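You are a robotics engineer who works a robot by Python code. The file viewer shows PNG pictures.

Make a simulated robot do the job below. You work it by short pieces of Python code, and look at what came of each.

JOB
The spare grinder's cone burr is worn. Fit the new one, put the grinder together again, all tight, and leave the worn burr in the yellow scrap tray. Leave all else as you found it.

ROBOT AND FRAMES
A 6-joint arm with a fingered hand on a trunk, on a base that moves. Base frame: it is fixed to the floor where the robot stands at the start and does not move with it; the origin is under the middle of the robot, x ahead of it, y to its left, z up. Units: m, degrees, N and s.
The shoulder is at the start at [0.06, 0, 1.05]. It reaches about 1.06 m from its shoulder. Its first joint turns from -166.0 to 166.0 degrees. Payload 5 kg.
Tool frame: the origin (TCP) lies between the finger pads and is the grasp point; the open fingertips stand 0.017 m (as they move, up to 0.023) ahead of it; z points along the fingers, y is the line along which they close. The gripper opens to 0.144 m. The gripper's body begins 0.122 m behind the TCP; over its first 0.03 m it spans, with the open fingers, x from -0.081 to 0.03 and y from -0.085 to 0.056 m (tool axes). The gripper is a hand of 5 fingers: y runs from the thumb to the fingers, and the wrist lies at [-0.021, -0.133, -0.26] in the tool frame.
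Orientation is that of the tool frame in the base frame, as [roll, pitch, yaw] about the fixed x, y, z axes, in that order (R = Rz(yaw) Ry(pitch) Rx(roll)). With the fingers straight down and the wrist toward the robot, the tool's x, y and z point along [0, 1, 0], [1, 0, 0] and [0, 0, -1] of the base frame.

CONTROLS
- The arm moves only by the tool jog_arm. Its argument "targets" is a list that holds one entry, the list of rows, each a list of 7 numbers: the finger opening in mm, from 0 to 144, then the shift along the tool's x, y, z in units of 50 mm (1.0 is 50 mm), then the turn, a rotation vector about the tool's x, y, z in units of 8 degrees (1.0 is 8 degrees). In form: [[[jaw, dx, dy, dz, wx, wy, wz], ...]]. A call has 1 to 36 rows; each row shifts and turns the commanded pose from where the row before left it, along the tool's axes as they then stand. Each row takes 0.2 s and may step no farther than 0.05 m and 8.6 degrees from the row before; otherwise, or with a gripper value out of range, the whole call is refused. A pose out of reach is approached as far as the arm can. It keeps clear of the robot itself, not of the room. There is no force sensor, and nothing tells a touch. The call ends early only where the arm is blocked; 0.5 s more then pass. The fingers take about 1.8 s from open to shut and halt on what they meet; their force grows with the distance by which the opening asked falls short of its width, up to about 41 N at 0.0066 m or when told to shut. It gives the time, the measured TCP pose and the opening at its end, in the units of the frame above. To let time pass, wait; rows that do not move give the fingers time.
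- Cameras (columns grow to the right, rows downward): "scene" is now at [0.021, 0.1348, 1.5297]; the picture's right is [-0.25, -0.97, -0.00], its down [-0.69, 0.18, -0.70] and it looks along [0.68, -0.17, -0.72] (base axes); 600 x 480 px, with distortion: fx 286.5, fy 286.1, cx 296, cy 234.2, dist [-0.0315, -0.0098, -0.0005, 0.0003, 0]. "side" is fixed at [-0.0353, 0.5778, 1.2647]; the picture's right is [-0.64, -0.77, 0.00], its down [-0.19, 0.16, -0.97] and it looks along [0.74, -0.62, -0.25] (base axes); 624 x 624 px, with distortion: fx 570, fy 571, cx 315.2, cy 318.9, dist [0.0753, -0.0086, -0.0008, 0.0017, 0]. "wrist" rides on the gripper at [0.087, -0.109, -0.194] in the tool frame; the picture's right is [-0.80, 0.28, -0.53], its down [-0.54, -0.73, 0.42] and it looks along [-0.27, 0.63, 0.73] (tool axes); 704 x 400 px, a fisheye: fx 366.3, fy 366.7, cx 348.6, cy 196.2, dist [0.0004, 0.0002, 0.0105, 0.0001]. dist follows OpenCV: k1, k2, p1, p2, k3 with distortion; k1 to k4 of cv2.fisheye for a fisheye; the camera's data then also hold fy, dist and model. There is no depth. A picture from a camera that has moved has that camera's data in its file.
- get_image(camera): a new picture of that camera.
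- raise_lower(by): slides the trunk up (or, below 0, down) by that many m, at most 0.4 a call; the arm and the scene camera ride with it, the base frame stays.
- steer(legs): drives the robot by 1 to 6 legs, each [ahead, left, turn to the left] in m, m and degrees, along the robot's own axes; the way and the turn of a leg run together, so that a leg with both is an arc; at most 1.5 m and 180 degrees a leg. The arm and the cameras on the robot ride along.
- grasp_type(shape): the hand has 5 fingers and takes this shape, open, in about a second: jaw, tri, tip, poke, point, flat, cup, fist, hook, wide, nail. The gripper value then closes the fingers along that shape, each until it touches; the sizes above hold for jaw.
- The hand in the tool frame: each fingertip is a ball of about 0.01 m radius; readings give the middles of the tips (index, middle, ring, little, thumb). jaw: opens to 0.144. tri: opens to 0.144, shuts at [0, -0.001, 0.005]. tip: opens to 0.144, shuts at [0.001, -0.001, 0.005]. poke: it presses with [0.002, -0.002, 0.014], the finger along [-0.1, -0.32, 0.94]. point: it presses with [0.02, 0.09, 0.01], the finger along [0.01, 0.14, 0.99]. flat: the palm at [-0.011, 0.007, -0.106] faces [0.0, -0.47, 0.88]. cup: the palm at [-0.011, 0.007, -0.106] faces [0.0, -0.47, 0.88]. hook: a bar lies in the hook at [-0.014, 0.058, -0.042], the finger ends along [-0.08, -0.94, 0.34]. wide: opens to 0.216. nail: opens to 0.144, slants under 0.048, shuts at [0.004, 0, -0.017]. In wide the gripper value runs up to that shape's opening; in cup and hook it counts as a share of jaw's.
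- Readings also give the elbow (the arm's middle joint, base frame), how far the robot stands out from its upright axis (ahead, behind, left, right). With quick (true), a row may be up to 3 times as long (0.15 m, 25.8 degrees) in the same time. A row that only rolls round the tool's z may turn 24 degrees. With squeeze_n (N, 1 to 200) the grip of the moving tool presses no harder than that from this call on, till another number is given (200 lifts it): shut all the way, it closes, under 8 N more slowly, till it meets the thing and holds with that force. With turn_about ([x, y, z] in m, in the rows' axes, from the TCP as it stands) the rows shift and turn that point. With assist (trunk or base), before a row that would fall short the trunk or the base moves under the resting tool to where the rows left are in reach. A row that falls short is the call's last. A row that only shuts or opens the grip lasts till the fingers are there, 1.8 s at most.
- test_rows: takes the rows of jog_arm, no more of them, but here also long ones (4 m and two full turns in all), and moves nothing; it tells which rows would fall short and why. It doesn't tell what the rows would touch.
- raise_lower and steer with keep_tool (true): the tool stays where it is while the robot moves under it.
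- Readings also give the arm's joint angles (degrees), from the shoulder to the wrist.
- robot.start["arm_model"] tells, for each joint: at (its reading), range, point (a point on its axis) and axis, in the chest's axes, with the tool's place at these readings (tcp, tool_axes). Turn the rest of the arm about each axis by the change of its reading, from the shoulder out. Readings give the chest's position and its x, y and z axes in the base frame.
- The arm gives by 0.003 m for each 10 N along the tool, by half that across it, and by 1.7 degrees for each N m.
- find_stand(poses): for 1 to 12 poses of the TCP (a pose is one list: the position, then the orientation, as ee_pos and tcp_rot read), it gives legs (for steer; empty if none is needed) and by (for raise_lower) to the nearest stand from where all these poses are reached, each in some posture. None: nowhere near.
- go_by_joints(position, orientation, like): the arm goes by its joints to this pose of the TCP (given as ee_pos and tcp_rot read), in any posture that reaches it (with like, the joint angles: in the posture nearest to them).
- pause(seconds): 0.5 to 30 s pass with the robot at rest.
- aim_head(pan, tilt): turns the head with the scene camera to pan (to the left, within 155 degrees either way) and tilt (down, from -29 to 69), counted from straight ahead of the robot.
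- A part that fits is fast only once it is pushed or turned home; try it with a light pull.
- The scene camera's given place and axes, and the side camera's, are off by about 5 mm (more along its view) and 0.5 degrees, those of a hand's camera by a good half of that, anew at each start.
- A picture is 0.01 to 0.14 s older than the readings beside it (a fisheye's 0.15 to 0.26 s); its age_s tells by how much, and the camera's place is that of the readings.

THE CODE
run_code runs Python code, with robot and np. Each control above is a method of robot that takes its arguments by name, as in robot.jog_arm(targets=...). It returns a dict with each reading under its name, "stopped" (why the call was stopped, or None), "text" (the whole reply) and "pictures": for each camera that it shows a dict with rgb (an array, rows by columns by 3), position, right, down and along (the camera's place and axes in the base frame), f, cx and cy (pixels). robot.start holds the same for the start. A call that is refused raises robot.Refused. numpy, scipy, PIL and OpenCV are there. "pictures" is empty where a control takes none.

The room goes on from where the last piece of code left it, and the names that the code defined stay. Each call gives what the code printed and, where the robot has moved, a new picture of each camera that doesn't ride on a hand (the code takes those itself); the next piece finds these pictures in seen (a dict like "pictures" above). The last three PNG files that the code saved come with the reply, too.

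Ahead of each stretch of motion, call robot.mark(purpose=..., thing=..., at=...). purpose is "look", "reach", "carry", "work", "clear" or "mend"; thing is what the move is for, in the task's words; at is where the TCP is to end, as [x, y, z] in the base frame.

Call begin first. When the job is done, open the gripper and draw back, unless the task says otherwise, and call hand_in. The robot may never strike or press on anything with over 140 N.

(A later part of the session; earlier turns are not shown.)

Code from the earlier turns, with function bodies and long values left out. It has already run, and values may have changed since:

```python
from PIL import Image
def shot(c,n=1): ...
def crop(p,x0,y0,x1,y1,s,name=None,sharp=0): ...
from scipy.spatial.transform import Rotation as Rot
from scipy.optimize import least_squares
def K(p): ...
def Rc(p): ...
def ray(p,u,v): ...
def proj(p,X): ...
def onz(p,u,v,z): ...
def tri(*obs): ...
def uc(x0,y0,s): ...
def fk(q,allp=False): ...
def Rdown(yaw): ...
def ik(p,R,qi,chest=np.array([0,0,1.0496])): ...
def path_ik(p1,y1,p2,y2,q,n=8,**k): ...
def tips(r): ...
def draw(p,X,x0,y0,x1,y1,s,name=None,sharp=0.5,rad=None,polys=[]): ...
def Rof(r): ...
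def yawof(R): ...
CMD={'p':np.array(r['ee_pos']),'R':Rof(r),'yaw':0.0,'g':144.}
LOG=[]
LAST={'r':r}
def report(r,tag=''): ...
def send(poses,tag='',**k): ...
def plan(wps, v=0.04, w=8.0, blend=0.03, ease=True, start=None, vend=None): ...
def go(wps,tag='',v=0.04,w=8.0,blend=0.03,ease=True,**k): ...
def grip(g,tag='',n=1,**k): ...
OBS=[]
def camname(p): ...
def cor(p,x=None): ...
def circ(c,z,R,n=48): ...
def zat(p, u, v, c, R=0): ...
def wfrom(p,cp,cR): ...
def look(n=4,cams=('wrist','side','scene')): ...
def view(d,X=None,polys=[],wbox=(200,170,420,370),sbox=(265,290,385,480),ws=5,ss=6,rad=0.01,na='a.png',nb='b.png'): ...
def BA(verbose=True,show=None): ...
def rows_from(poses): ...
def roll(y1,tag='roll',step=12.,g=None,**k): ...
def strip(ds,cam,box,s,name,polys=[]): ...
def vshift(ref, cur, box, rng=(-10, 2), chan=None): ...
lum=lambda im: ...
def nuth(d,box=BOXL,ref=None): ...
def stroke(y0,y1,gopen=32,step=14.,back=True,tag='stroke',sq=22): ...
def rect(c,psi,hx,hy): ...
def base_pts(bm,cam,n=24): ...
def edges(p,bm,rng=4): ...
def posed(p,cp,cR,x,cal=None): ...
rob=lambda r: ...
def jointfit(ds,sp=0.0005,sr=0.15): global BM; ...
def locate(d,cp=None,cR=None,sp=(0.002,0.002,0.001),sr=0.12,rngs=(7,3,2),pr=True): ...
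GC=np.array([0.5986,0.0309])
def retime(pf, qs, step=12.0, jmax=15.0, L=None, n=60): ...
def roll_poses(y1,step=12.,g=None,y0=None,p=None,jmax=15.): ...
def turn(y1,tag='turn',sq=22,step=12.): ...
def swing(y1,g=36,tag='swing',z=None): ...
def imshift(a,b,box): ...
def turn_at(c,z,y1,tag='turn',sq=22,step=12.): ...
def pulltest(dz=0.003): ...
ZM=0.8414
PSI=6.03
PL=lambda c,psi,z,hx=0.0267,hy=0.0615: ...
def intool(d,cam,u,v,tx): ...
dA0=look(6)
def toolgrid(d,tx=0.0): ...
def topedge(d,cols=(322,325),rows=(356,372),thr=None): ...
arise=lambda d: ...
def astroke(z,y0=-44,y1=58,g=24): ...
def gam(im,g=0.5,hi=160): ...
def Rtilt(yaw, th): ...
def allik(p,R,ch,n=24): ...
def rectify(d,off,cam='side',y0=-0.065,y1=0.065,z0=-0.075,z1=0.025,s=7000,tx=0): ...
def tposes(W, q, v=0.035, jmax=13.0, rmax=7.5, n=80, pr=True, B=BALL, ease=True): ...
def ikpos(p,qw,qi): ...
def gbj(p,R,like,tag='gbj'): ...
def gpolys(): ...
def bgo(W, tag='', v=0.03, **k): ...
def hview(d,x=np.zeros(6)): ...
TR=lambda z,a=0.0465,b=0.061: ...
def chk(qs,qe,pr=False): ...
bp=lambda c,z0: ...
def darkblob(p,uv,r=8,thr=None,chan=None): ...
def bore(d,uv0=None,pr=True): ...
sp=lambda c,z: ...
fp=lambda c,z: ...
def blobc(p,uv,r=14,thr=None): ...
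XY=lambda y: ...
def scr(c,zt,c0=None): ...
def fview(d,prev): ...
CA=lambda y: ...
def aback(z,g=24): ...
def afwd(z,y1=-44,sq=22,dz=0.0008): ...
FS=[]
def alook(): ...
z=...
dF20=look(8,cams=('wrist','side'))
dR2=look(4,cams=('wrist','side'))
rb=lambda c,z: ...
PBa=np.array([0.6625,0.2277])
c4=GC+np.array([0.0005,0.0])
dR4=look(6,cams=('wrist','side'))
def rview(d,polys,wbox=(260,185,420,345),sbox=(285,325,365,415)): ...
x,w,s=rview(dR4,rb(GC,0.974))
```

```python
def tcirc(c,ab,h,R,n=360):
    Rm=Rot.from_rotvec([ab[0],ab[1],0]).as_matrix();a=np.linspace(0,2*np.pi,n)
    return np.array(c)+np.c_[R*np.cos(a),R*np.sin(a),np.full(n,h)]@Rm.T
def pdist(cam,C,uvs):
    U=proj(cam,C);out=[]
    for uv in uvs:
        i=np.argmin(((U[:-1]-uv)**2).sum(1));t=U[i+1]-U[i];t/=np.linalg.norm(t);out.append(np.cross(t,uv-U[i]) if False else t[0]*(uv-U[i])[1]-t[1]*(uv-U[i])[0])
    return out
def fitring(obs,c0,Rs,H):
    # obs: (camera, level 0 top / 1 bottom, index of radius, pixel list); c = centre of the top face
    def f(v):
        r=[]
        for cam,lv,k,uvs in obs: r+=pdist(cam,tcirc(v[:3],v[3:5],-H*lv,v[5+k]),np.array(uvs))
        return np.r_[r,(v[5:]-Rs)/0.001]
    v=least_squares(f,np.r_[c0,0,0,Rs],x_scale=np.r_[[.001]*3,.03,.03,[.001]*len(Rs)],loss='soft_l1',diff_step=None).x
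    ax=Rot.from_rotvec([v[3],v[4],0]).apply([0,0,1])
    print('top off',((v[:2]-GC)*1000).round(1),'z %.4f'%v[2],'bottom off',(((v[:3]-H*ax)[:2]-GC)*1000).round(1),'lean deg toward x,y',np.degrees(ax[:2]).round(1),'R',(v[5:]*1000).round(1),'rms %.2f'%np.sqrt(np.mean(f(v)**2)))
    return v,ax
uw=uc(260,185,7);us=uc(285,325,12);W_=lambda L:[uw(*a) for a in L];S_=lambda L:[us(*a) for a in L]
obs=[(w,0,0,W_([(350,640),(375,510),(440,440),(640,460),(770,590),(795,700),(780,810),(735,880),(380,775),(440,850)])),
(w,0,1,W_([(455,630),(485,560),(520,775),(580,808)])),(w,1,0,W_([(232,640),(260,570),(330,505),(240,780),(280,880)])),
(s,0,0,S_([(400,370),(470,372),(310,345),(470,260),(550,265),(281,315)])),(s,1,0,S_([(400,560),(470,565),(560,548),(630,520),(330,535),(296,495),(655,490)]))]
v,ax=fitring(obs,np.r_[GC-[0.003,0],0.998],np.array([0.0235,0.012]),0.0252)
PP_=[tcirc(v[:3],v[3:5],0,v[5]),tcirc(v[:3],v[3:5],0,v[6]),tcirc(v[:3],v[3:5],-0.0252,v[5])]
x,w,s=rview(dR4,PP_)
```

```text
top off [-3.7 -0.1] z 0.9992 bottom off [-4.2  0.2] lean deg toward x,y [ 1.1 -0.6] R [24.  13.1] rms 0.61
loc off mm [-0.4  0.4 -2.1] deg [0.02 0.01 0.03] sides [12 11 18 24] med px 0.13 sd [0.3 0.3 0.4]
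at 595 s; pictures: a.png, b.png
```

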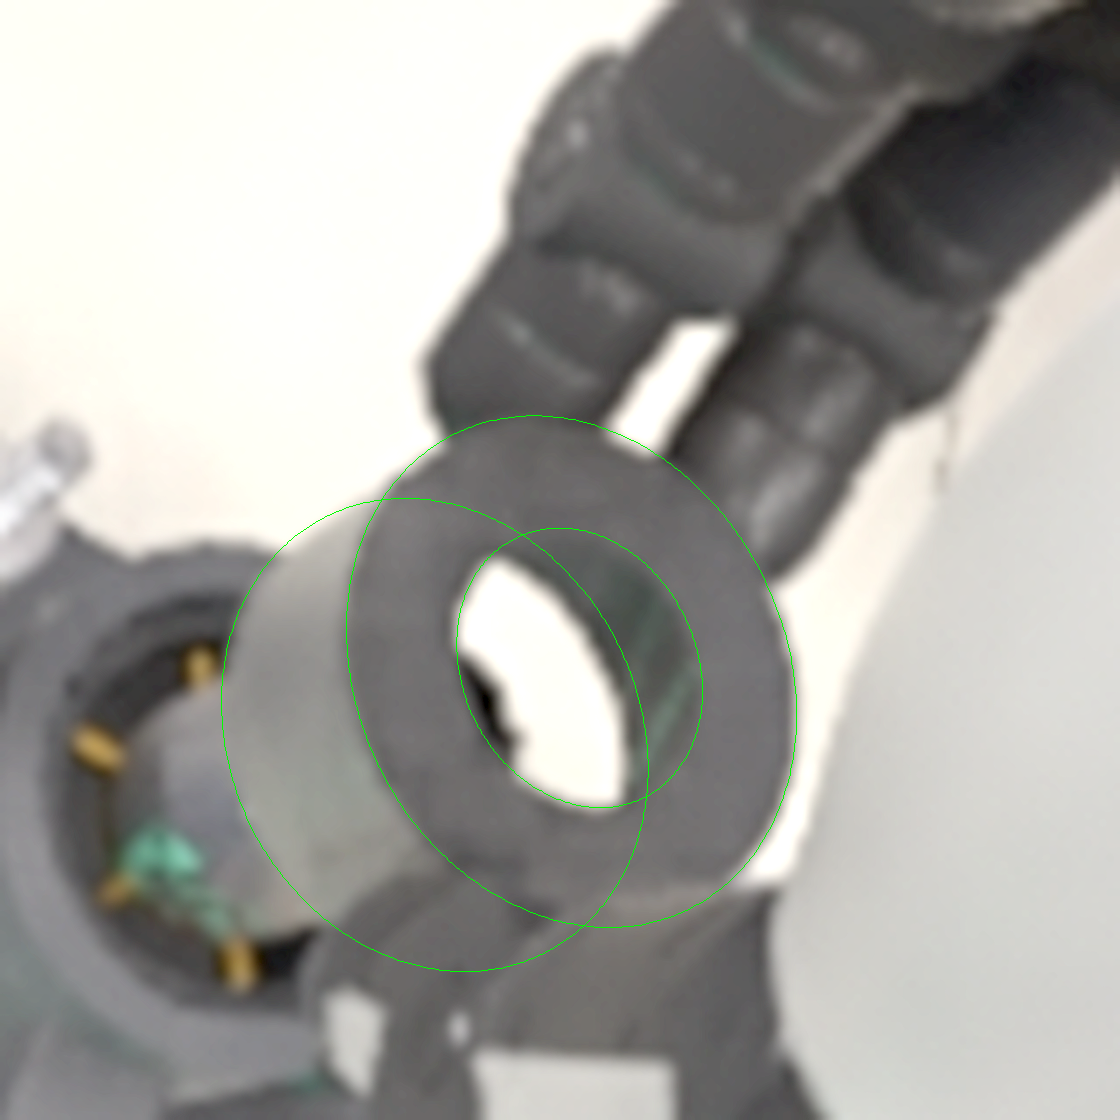

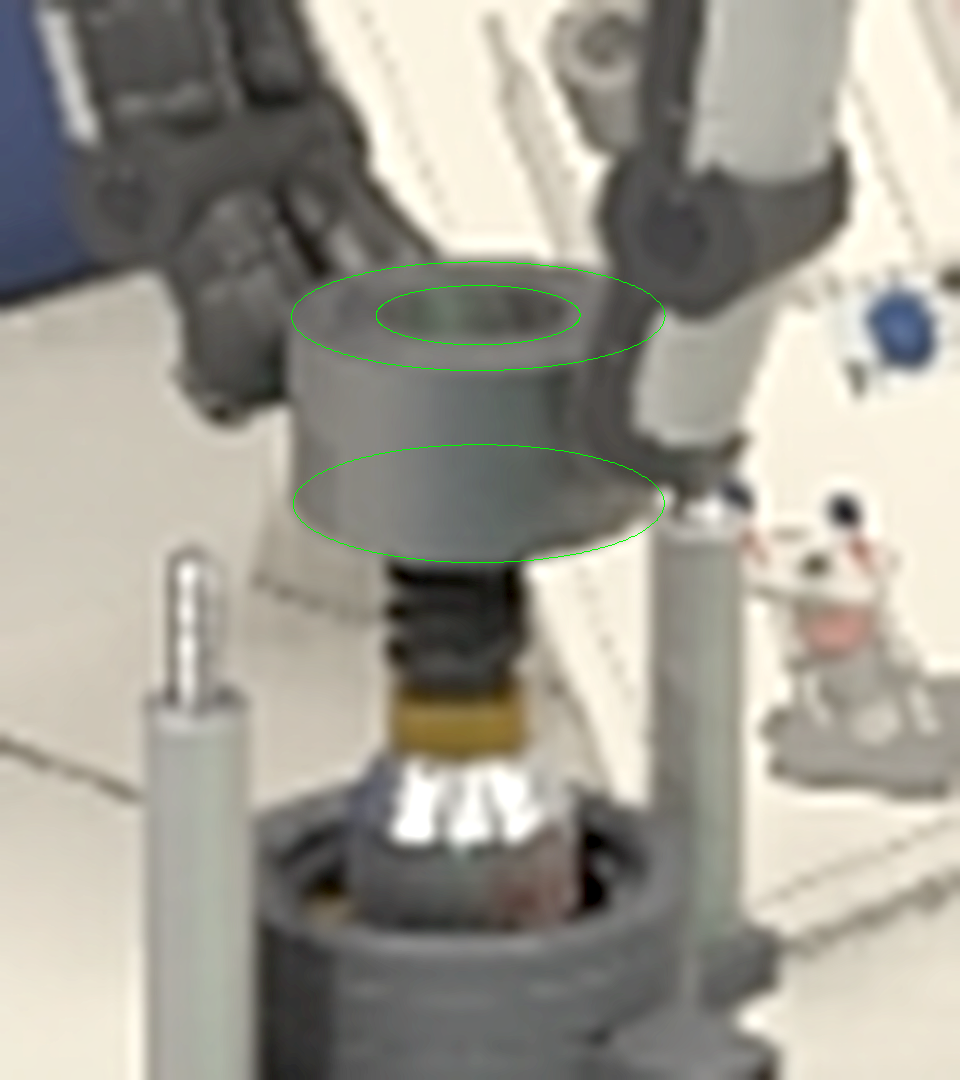

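```python
Rw=Rot.from_rotvec(x[3:]).as_matrix()@CMD['R'];tR=Rw.T@(v[:3]-CMD['p']-x[:3]);print(tR*1000)
c4=c4+np.array([0.004,0.0])
go([(np.r_[c4,0.9965],PSI,0),(np.r_[c4,0.952],PSI,0)],'lower',v=0.007,blend=0.002)
dR5=look(6,cams=('wrist','side'))
def inhand(d,t):
    x=locate(d,pr=False);X=d['cmd']['p']+x[:3]+Rot.from_rotvec(x[3:]).as_matrix()@d['cmd']['R']@t;print('held part off',((X[:2]-GC)*1000).round(1),'z %.4f'%X[2]);return X
X=inhand(dR5,tR)
rb=lambda c,z:[circ(c,z,0.024),circ(c,z+0.0252,0.024),circ(c,z+0.0252,0.013)]
x,w,s=rview(dR5,rb(GC,X[2]-0.0252),sbox=(285,345,365,425))
```

```text
[-0.0385 -3.8584 -2.2367]
lower t 596.9 pos [0.6035, 0.0298, 0.9505] yaw 6.1 err mm [ 0.4 -1.1 -1.5] deg [-0.2  0.1  0.1] w 34.1 tips [[10.8, 24.0, 6.3], [-12.7, 25.2, 6.2], [-1.0, -36.5, 3.8]] q [0.8, -4.7, 0.0, 113.1, -3.6, 40.7, -21.7] 
held part off [-0.2 -1.1] z 0.9532
loc off mm [-0.9 -0.7 -1. ] deg [0.01 0.02 0.02] sides [ 8  7 18 22] med px 0.12 sd [0.2 0.2 0.3]
at 597 s; pictures: scene, side, a.png, b.png
```

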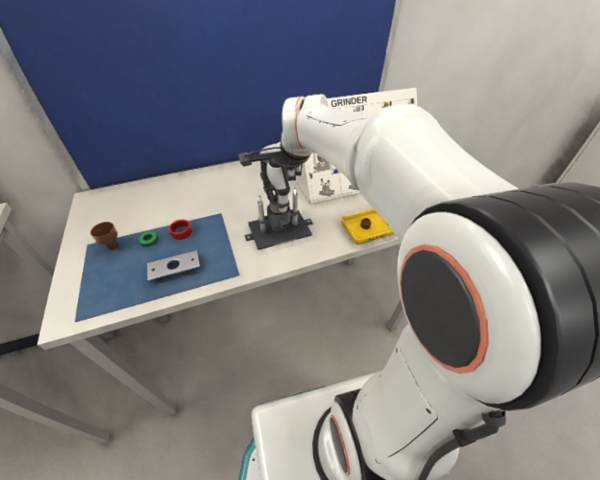

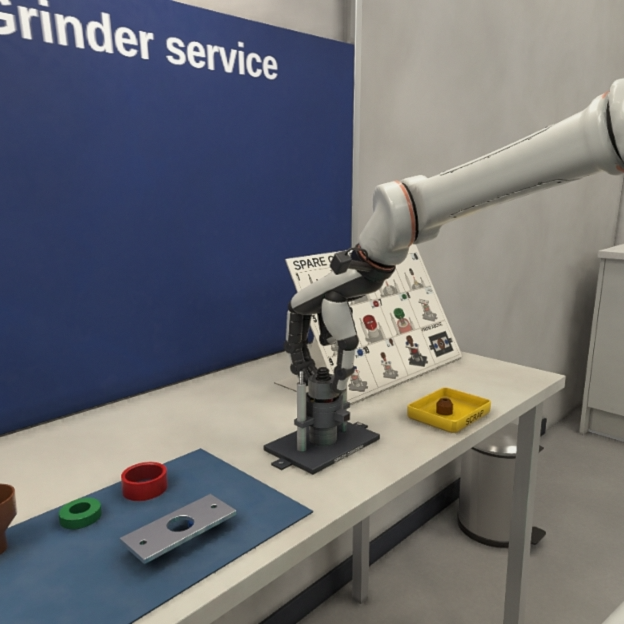

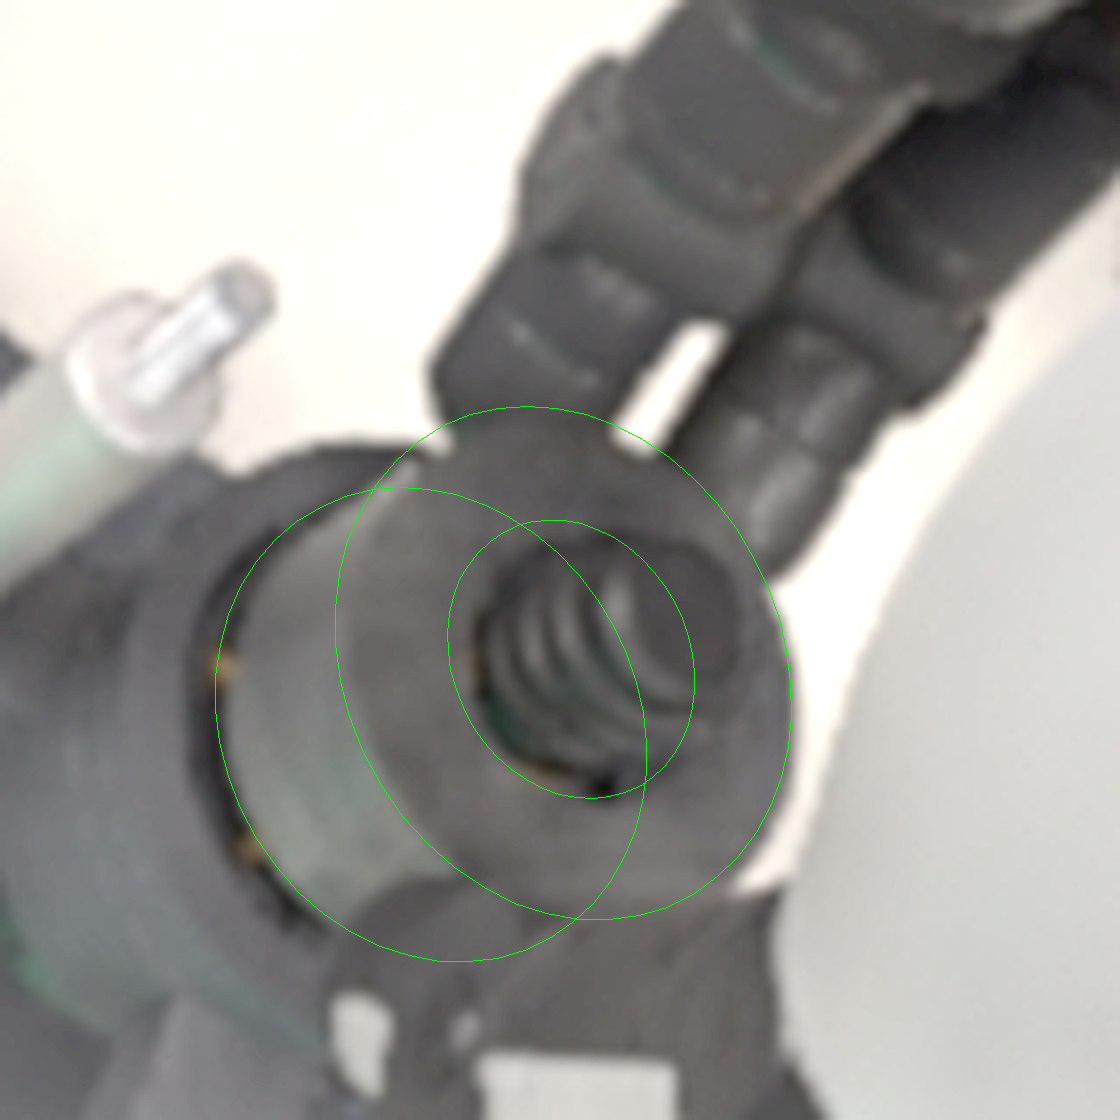

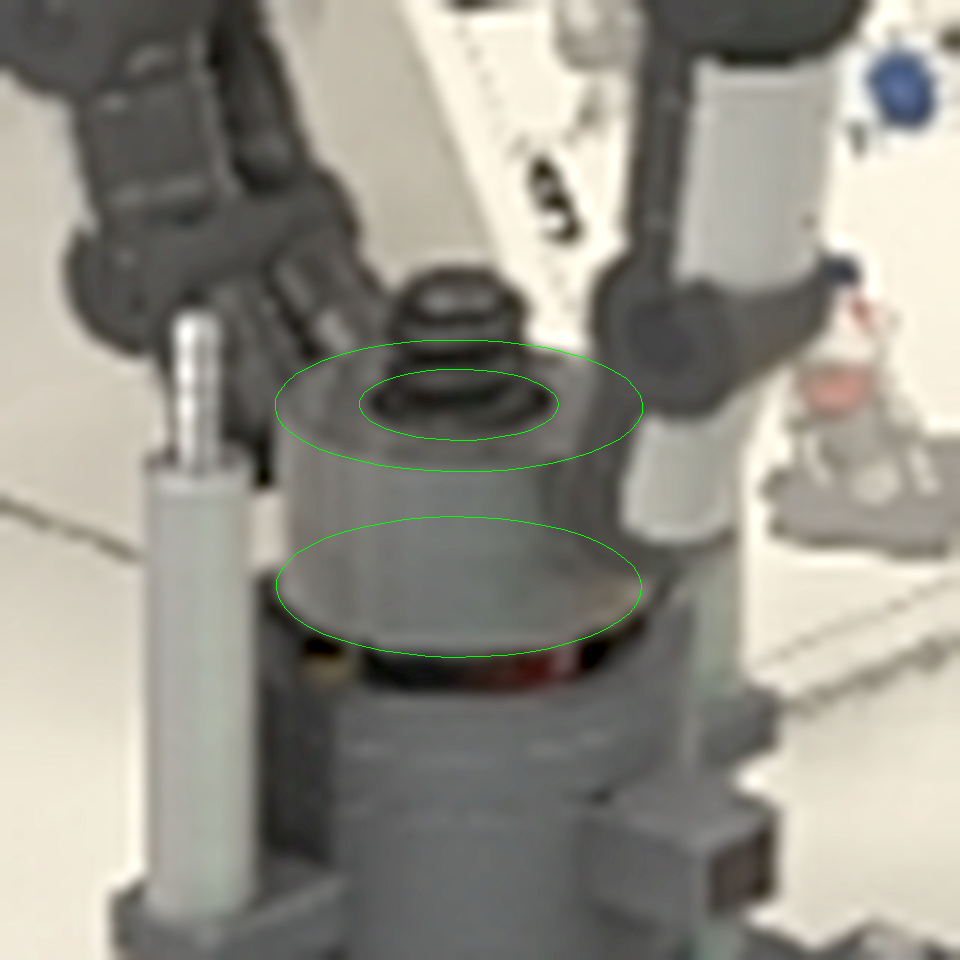

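```python
c4=c4+np.array([0.0004,0.0013])
go([(np.r_[c4,0.950],PSI,0),(np.r_[c4,0.9418],PSI,0)],'seat',v=0.002,blend=0.001,ease=False)
dR6=look(6,cams=('wrist','side'))
X=inhand(dR6,tR)
x,w,s=rview(dR6,rb(GC,0.9185),sbox=(285,345,365,425))
```

```text
seat t 599.1 pos [0.6042, 0.0315, 0.9431] yaw 6.0 err mm [ 0.7 -0.7  1.3] deg [-0.2 -0.  -0. ] w 34.2 tips [[10.8, 24.0, 6.3], [-12.7, 25.2, 6.2], [-1.0, -36.5, 3.8]] q [0.6, -4.4, 0.0, 114.1, -3.2, 38.9, -21.2] 
held part off [ 0.4 -0. ] z 0.9433
loc off mm [-0.7 -0.9 -0.7] deg [ 0.02 -0.02 -0.02] sides [ 9  7 17 21] med px 0.17 sd [0.2 0.2 0.3]
at 599 s; pictures: scene, side, a.png, b.png
```

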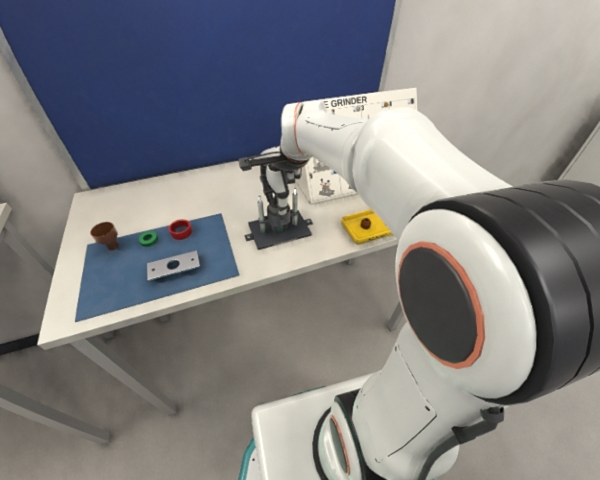

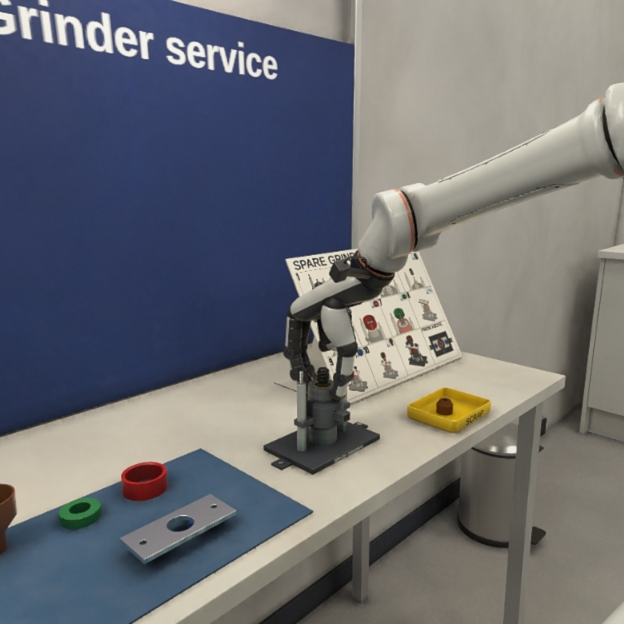

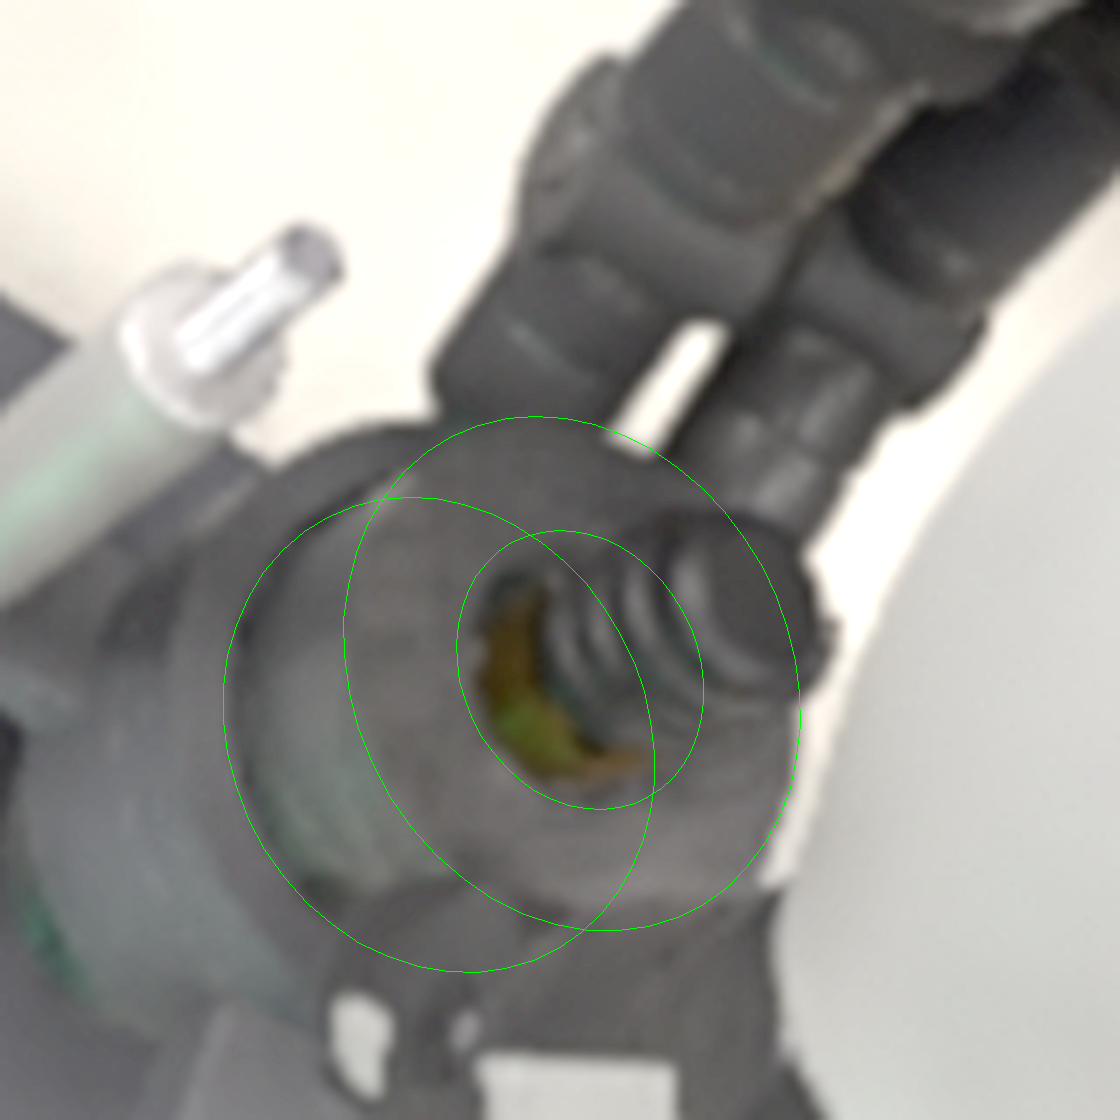

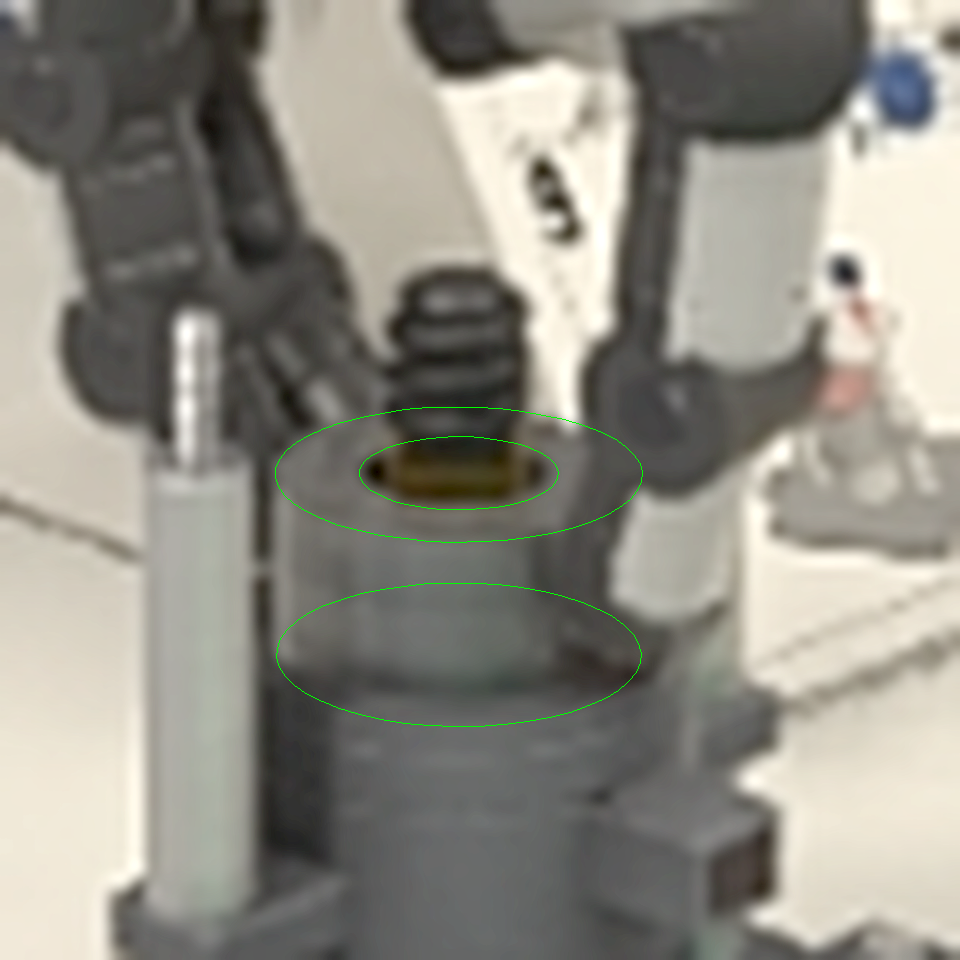

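```python
robot.mark(purpose='clear',thing='ring burr',at=[*GC,1.02])
grip(62,'open')
PDa=np.array([0.6565,0.305])
robot.mark(purpose='reach',thing='red ring',at=[*PDa,0.863])
go([(np.r_[c4,1.022],PSI,62),(np.r_[PDa+[-0.01,-0.05],1.0],PSI,74),(np.r_[PDa,0.945],PSI,76),(np.r_[PDa,0.893],PSI,76)],'to red',v=0.035,blend=0.025)
dD6=look(5,cams=('wrist','side'))
rd=lambda c,z:[circ(c,z,0.029),circ(c,z+0.025,0.029),circ(c,z+0.025,0.0247)]
draw(cor(dD6['wrist']),dD6['tips'][[0,1,4]],230,180,420,380,5,'a.png',polys=rd(PDa,ZM),rad=0.0095);
old=lambda t0,t1:[o for o in OBS if t0<=o['r']['time_s']<=t1 and 'side' in o]
strip([old(226,230)[0],dD6],'side',(295,360,351,420),12,'b.png')
```

```text
open t 600.8 pos [0.604, 0.0314, 0.9411] yaw 6.1 err mm [ 0.5 -0.8 -0.7] deg [-0.2  0.1  0.1] w 62.2 tips [[12.4, 40.4, 5.7], [-14.1, 41.3, 5.2], [0.0, -43.7, 3.4]] q [0.5, -4.3, 0.0, 114.1, -3.2, 38.9, -21.1] 
to red t 604.7 pos [0.6578, 0.304, 0.8909] yaw 6.1 err mm [ 1.3 -1.  -2.1] deg [-0.   0.1  0.1] w 74.5 tips [[11.7, 46.6, 5.7], [-11.8, 46.8, 5.4], [0.5, -48.0, 4.1]] q [-29.8, 17.6, 0.0, 95.1, -35.4, 41.1, 29.5]
at 605 s; pictures: scene, side, a.png, b.png
```

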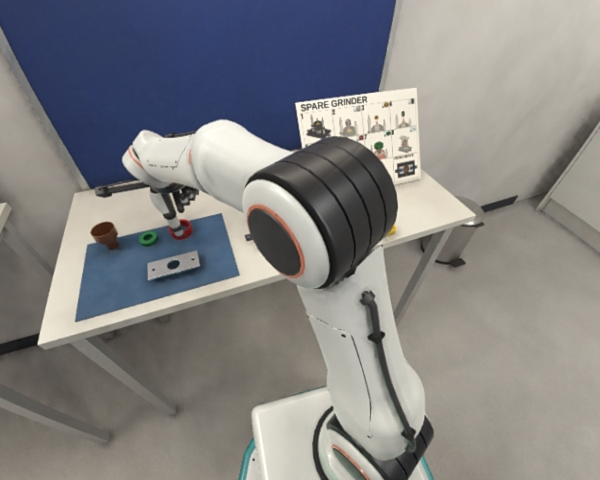

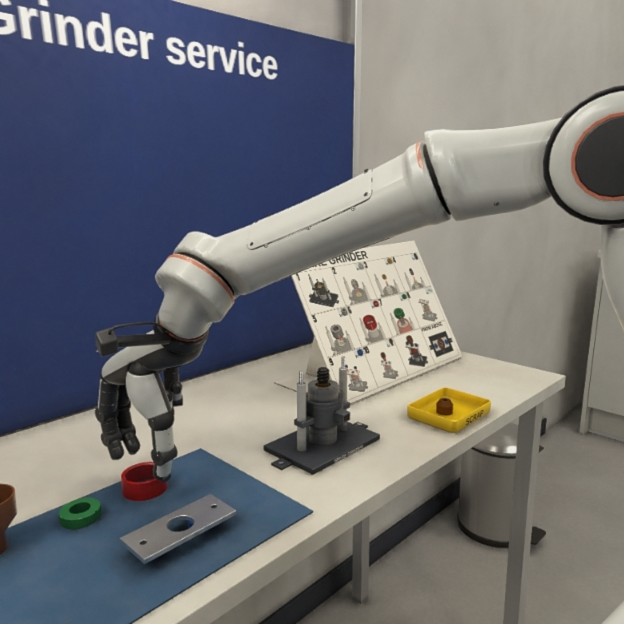

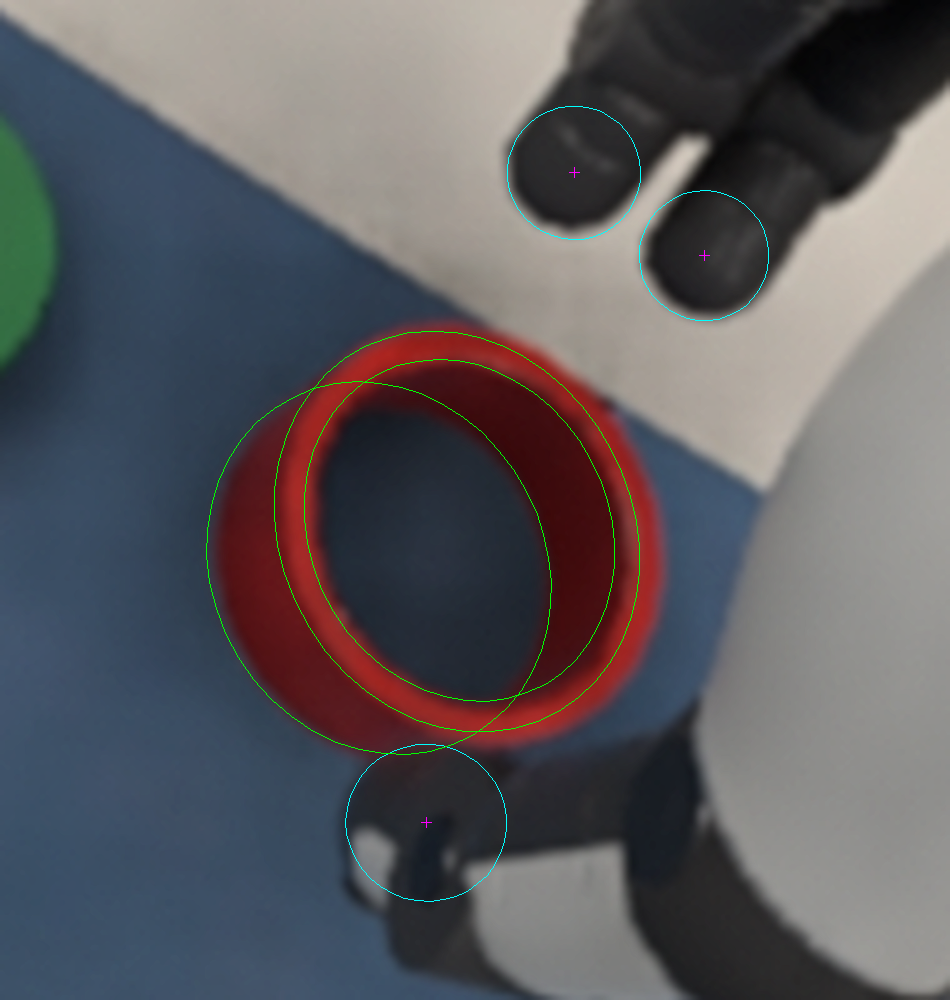

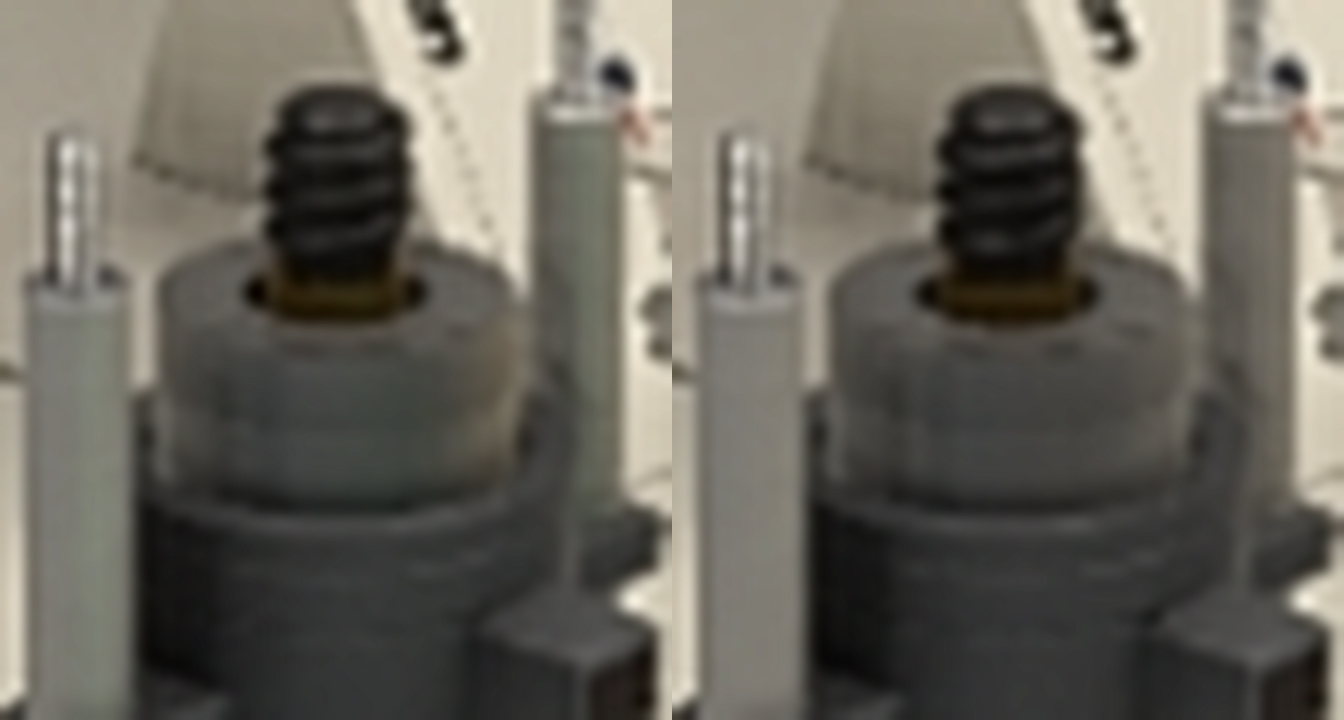

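```python
PDa=np.array([0.6565,0.3036])
go([(np.r_[PDa,0.8645],PSI,73)],'down',v=0.009)
robot.mark(purpose='carry',thing='red ring',at=[*GC,0.944])
grip(0,'shut',squeeze_n=15)
t=np.array(LAST['r']['fingertips']);yc=((t[0,1]+t[1,1])/2-np.sqrt(0.039**2-0.012**2)+t[4,1]+0.039)/2;print('centre y',yc)
c5=GC-XY(PSI)[1]*yc
go([(np.r_[PDa,0.92],PSI,0),(np.r_[PDa+[-0.012,-0.05],1.025],PSI,0),(np.r_[c5,1.035],PSI,0),(np.r_[c5,0.97],PSI,0)],'carry',v=0.028,blend=0.025)
dD7=look(6,cams=('wrist','side'))
rd=lambda c,z:[circ(c,z,0.030),circ(c,z+0.025,0.030),circ(c,z+0.025,0.0252)]
x,w,s=rview(dD7,rd(GC,0.948),sbox=(285,335,365,425))
```

```text
down t 606.2 pos [0.6577, 0.3023, 0.8642] yaw 6.1 err mm [ 1.2 -1.3 -0.3] deg [-0.   0.1  0.1] w 73.1 tips [[11.7, 46.6, 5.7], [-12.8, 47.2, 5.1], [-0.6, -47.5, 3.4]] q [-29.8, 18.8, 0.0, 97.5, -36.7, 37.2, 33.3] 
shut t 607.5 pos [0.6579, 0.3023, 0.8645] yaw 6.1 err mm [ 1.4 -1.3  0. ] deg [-0.   0.1  0.1] w 49.2 tips [[13.0, 31.8, 6.1], [-11.4, 33.8, 4.7], [-0.1, -40.0, 5.2]] q [-29.8, 18.8, 0.0, 97.5, -36.7, 37.2, 33.3] 
centre y -0.0026539753152794755
carry t 611.5 pos [0.6023, 0.0299, 0.9708] yaw 6.1 err mm [ 1.1 -1.3  0.8] deg [0.1 0.1 0.1] w 48.4 tips [[13.0, 31.8, 6.1], [-13.3, 33.3, 5.3], [0.5, -38.8, 3.7]] q [0.9, -5.5, 0.0, 111.3, -4.4, 43.8, -22.3] 
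loc off mm [-1.   0.1 -1.1] deg [ 0.04 -0.01 -0.03] sides [ 7  8 16 23] med px 0.14 sd [0.3 0.3 0.4]
at 612 s; pictures: scene, side, a.png, b.png
```

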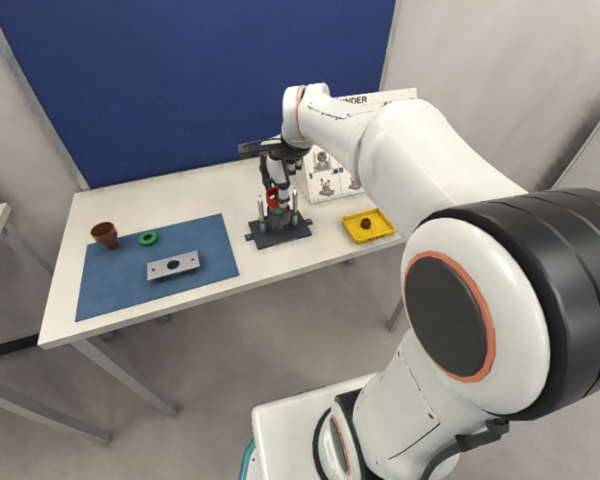

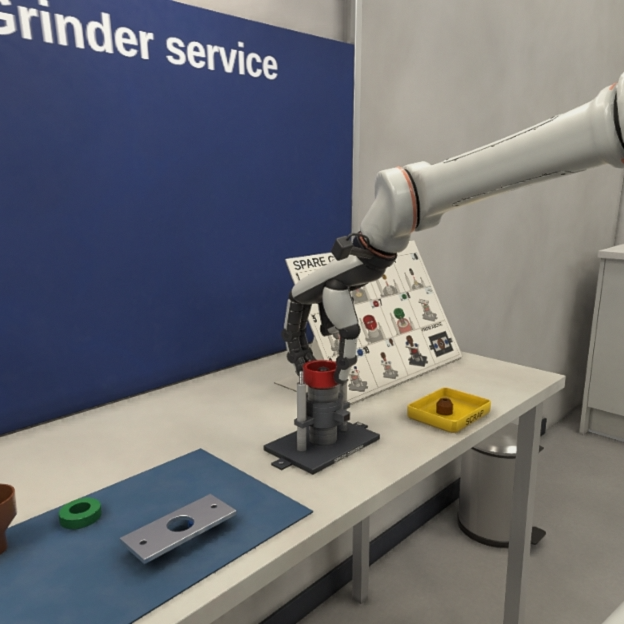

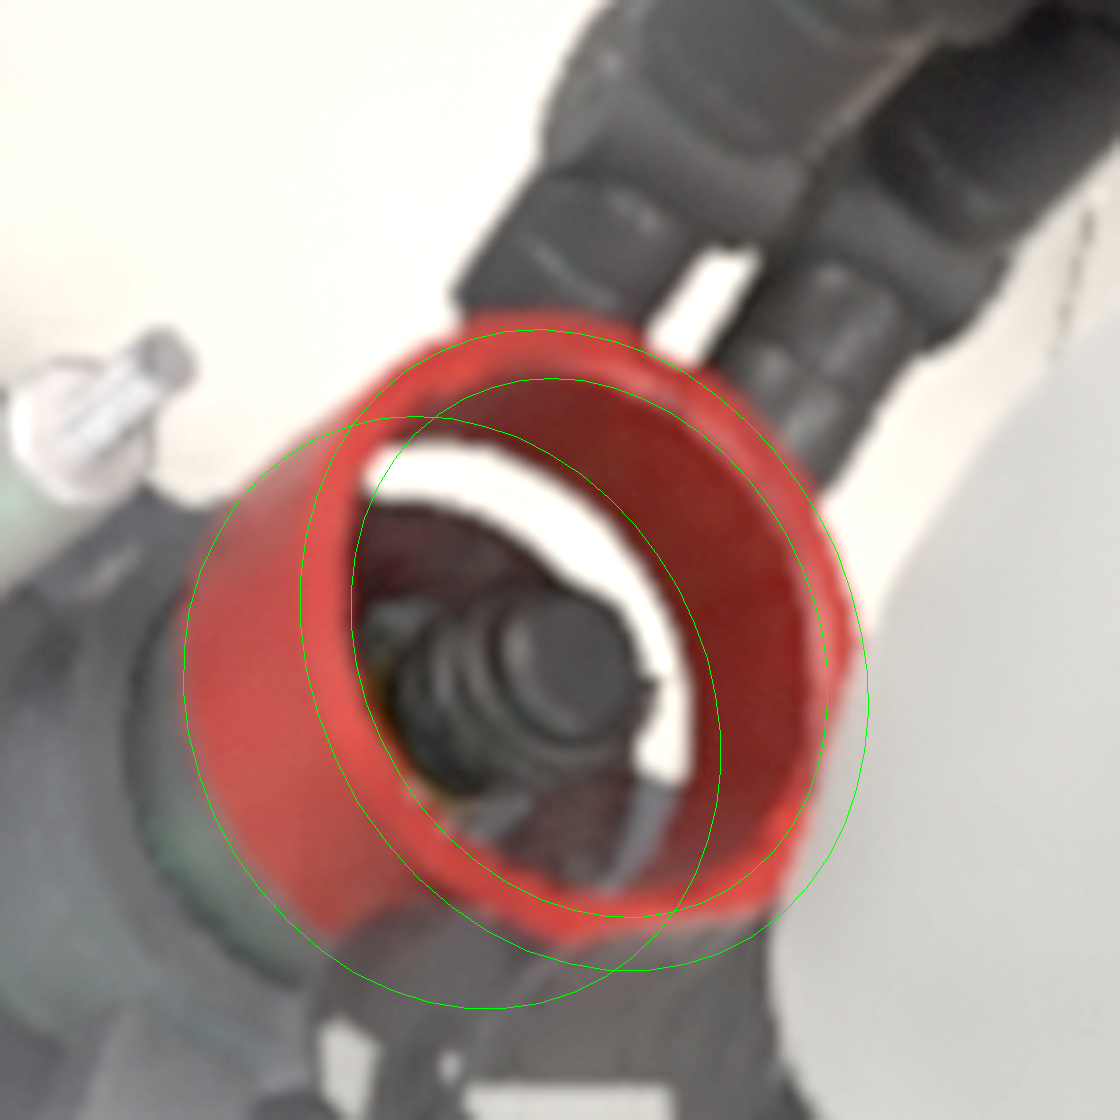

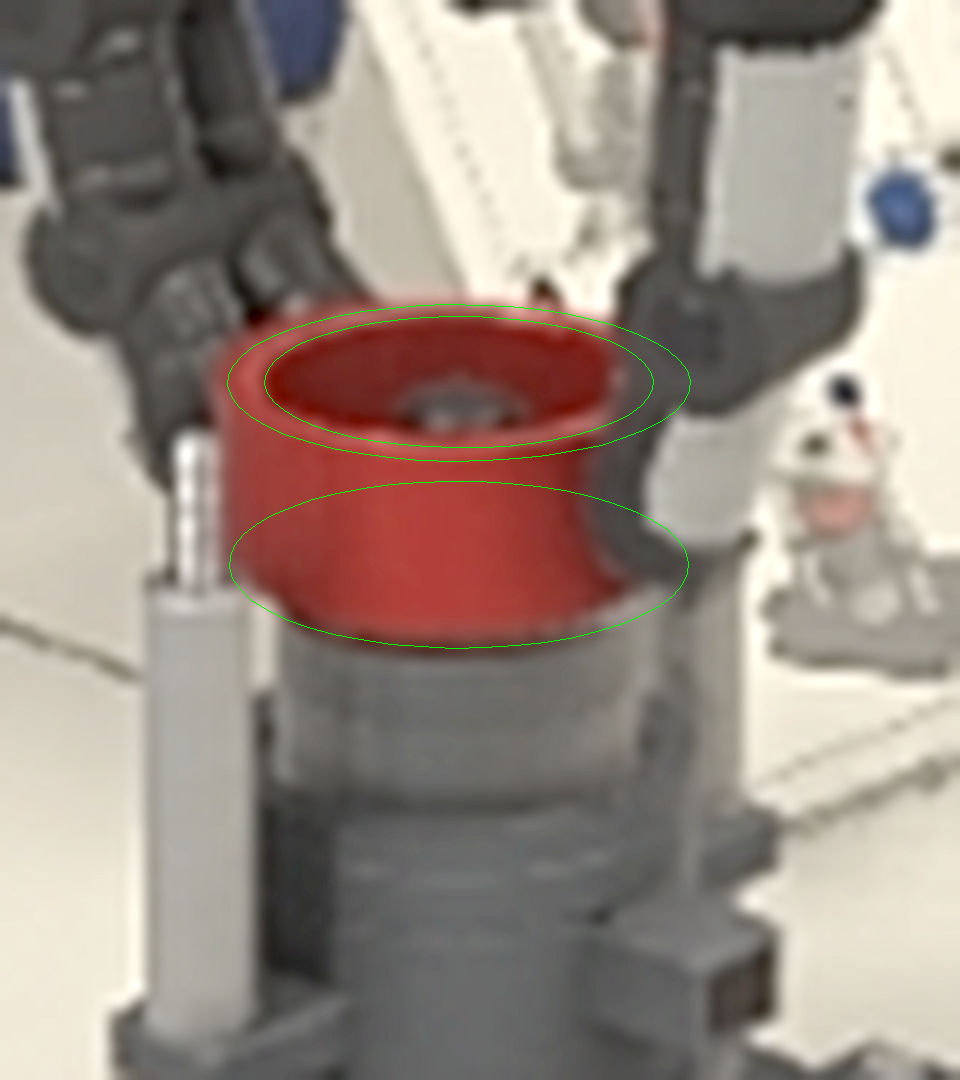

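```python
uw=uc(260,185,7);us=uc(285,335,12)
obs=[(w,0,0,W_([(470,318),(560,312),(650,335),(740,395),(820,505),(858,640),(300,600),(325,745),(420,885),(560,948)])),
(w,0,1,W_([(350,600),(365,480),(385,735),(480,855),(600,897),(812,700),(790,560),(700,430),(540,365)])),(w,1,0,W_([(180,650),(210,530),(200,780),(260,880),(325,935)])),
(w,1,1,W_([(430,440),(520,458),(610,530),(670,620),(692,720)])),
(s,0,0,S_([(213,380),(460,297),(350,302),(570,310),(440,455),(300,432)])),(s,1,0,S_([(222,560),(300,617),(440,645),(560,630),(630,590)]))]
v,ax=fitring(obs,np.r_[GC,0.973],np.array([0.030,0.0252]),0.025)
Rw=Rot.from_rotvec(x[3:]).as_matrix()@CMD['R'];tD=Rw.T@(v[:3]-0.025*ax-CMD['p']-x[:3]);print(tD*1000)
c5=c5-((v[:3]-0.025*ax)[:2]-GC)*1.2
go([(np.r_[c5,0.9675],PSI,0)],'align',v=0.002,ease=False)
dD8=look(6,cams=('wrist','side'))
X=inhand(dD8,tD)
x,w,s=rview(dD8,rd(GC,X[2]),sbox=(285,335,365,425))
```

```text
top off [0.1 1.8] z 0.9744 bottom off [1.1 1.9] lean deg toward x,y [-2.4 -0.2] R [29.7 24.6] rms 0.69
[ 1.513  -0.3809 19.5018]
align t 613.0 pos [0.6008, 0.0272, 0.9671] yaw 6.1 err mm [ 0.9 -1.8 -0.4] deg [-0.   0.1  0.1] w 48.4 tips [[13.0, 31.8, 6.1], [-13.3, 33.3, 5.3], [0.5, -38.8, 3.7]] q [1.2, -5.7, 0.0, 111.9, -4.1, 43.3, -22.6] 
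held part off [ 0.5 -1.1] z 0.9462
loc off mm [-0.2 -0.7 -1.8] deg [ 0.05 -0.02 -0.03] sides [ 6  8 16 24] med px 0.17 sd [0.3 0.3 0.4]
at 613 s; pictures: scene, side, a.png, b.png
```

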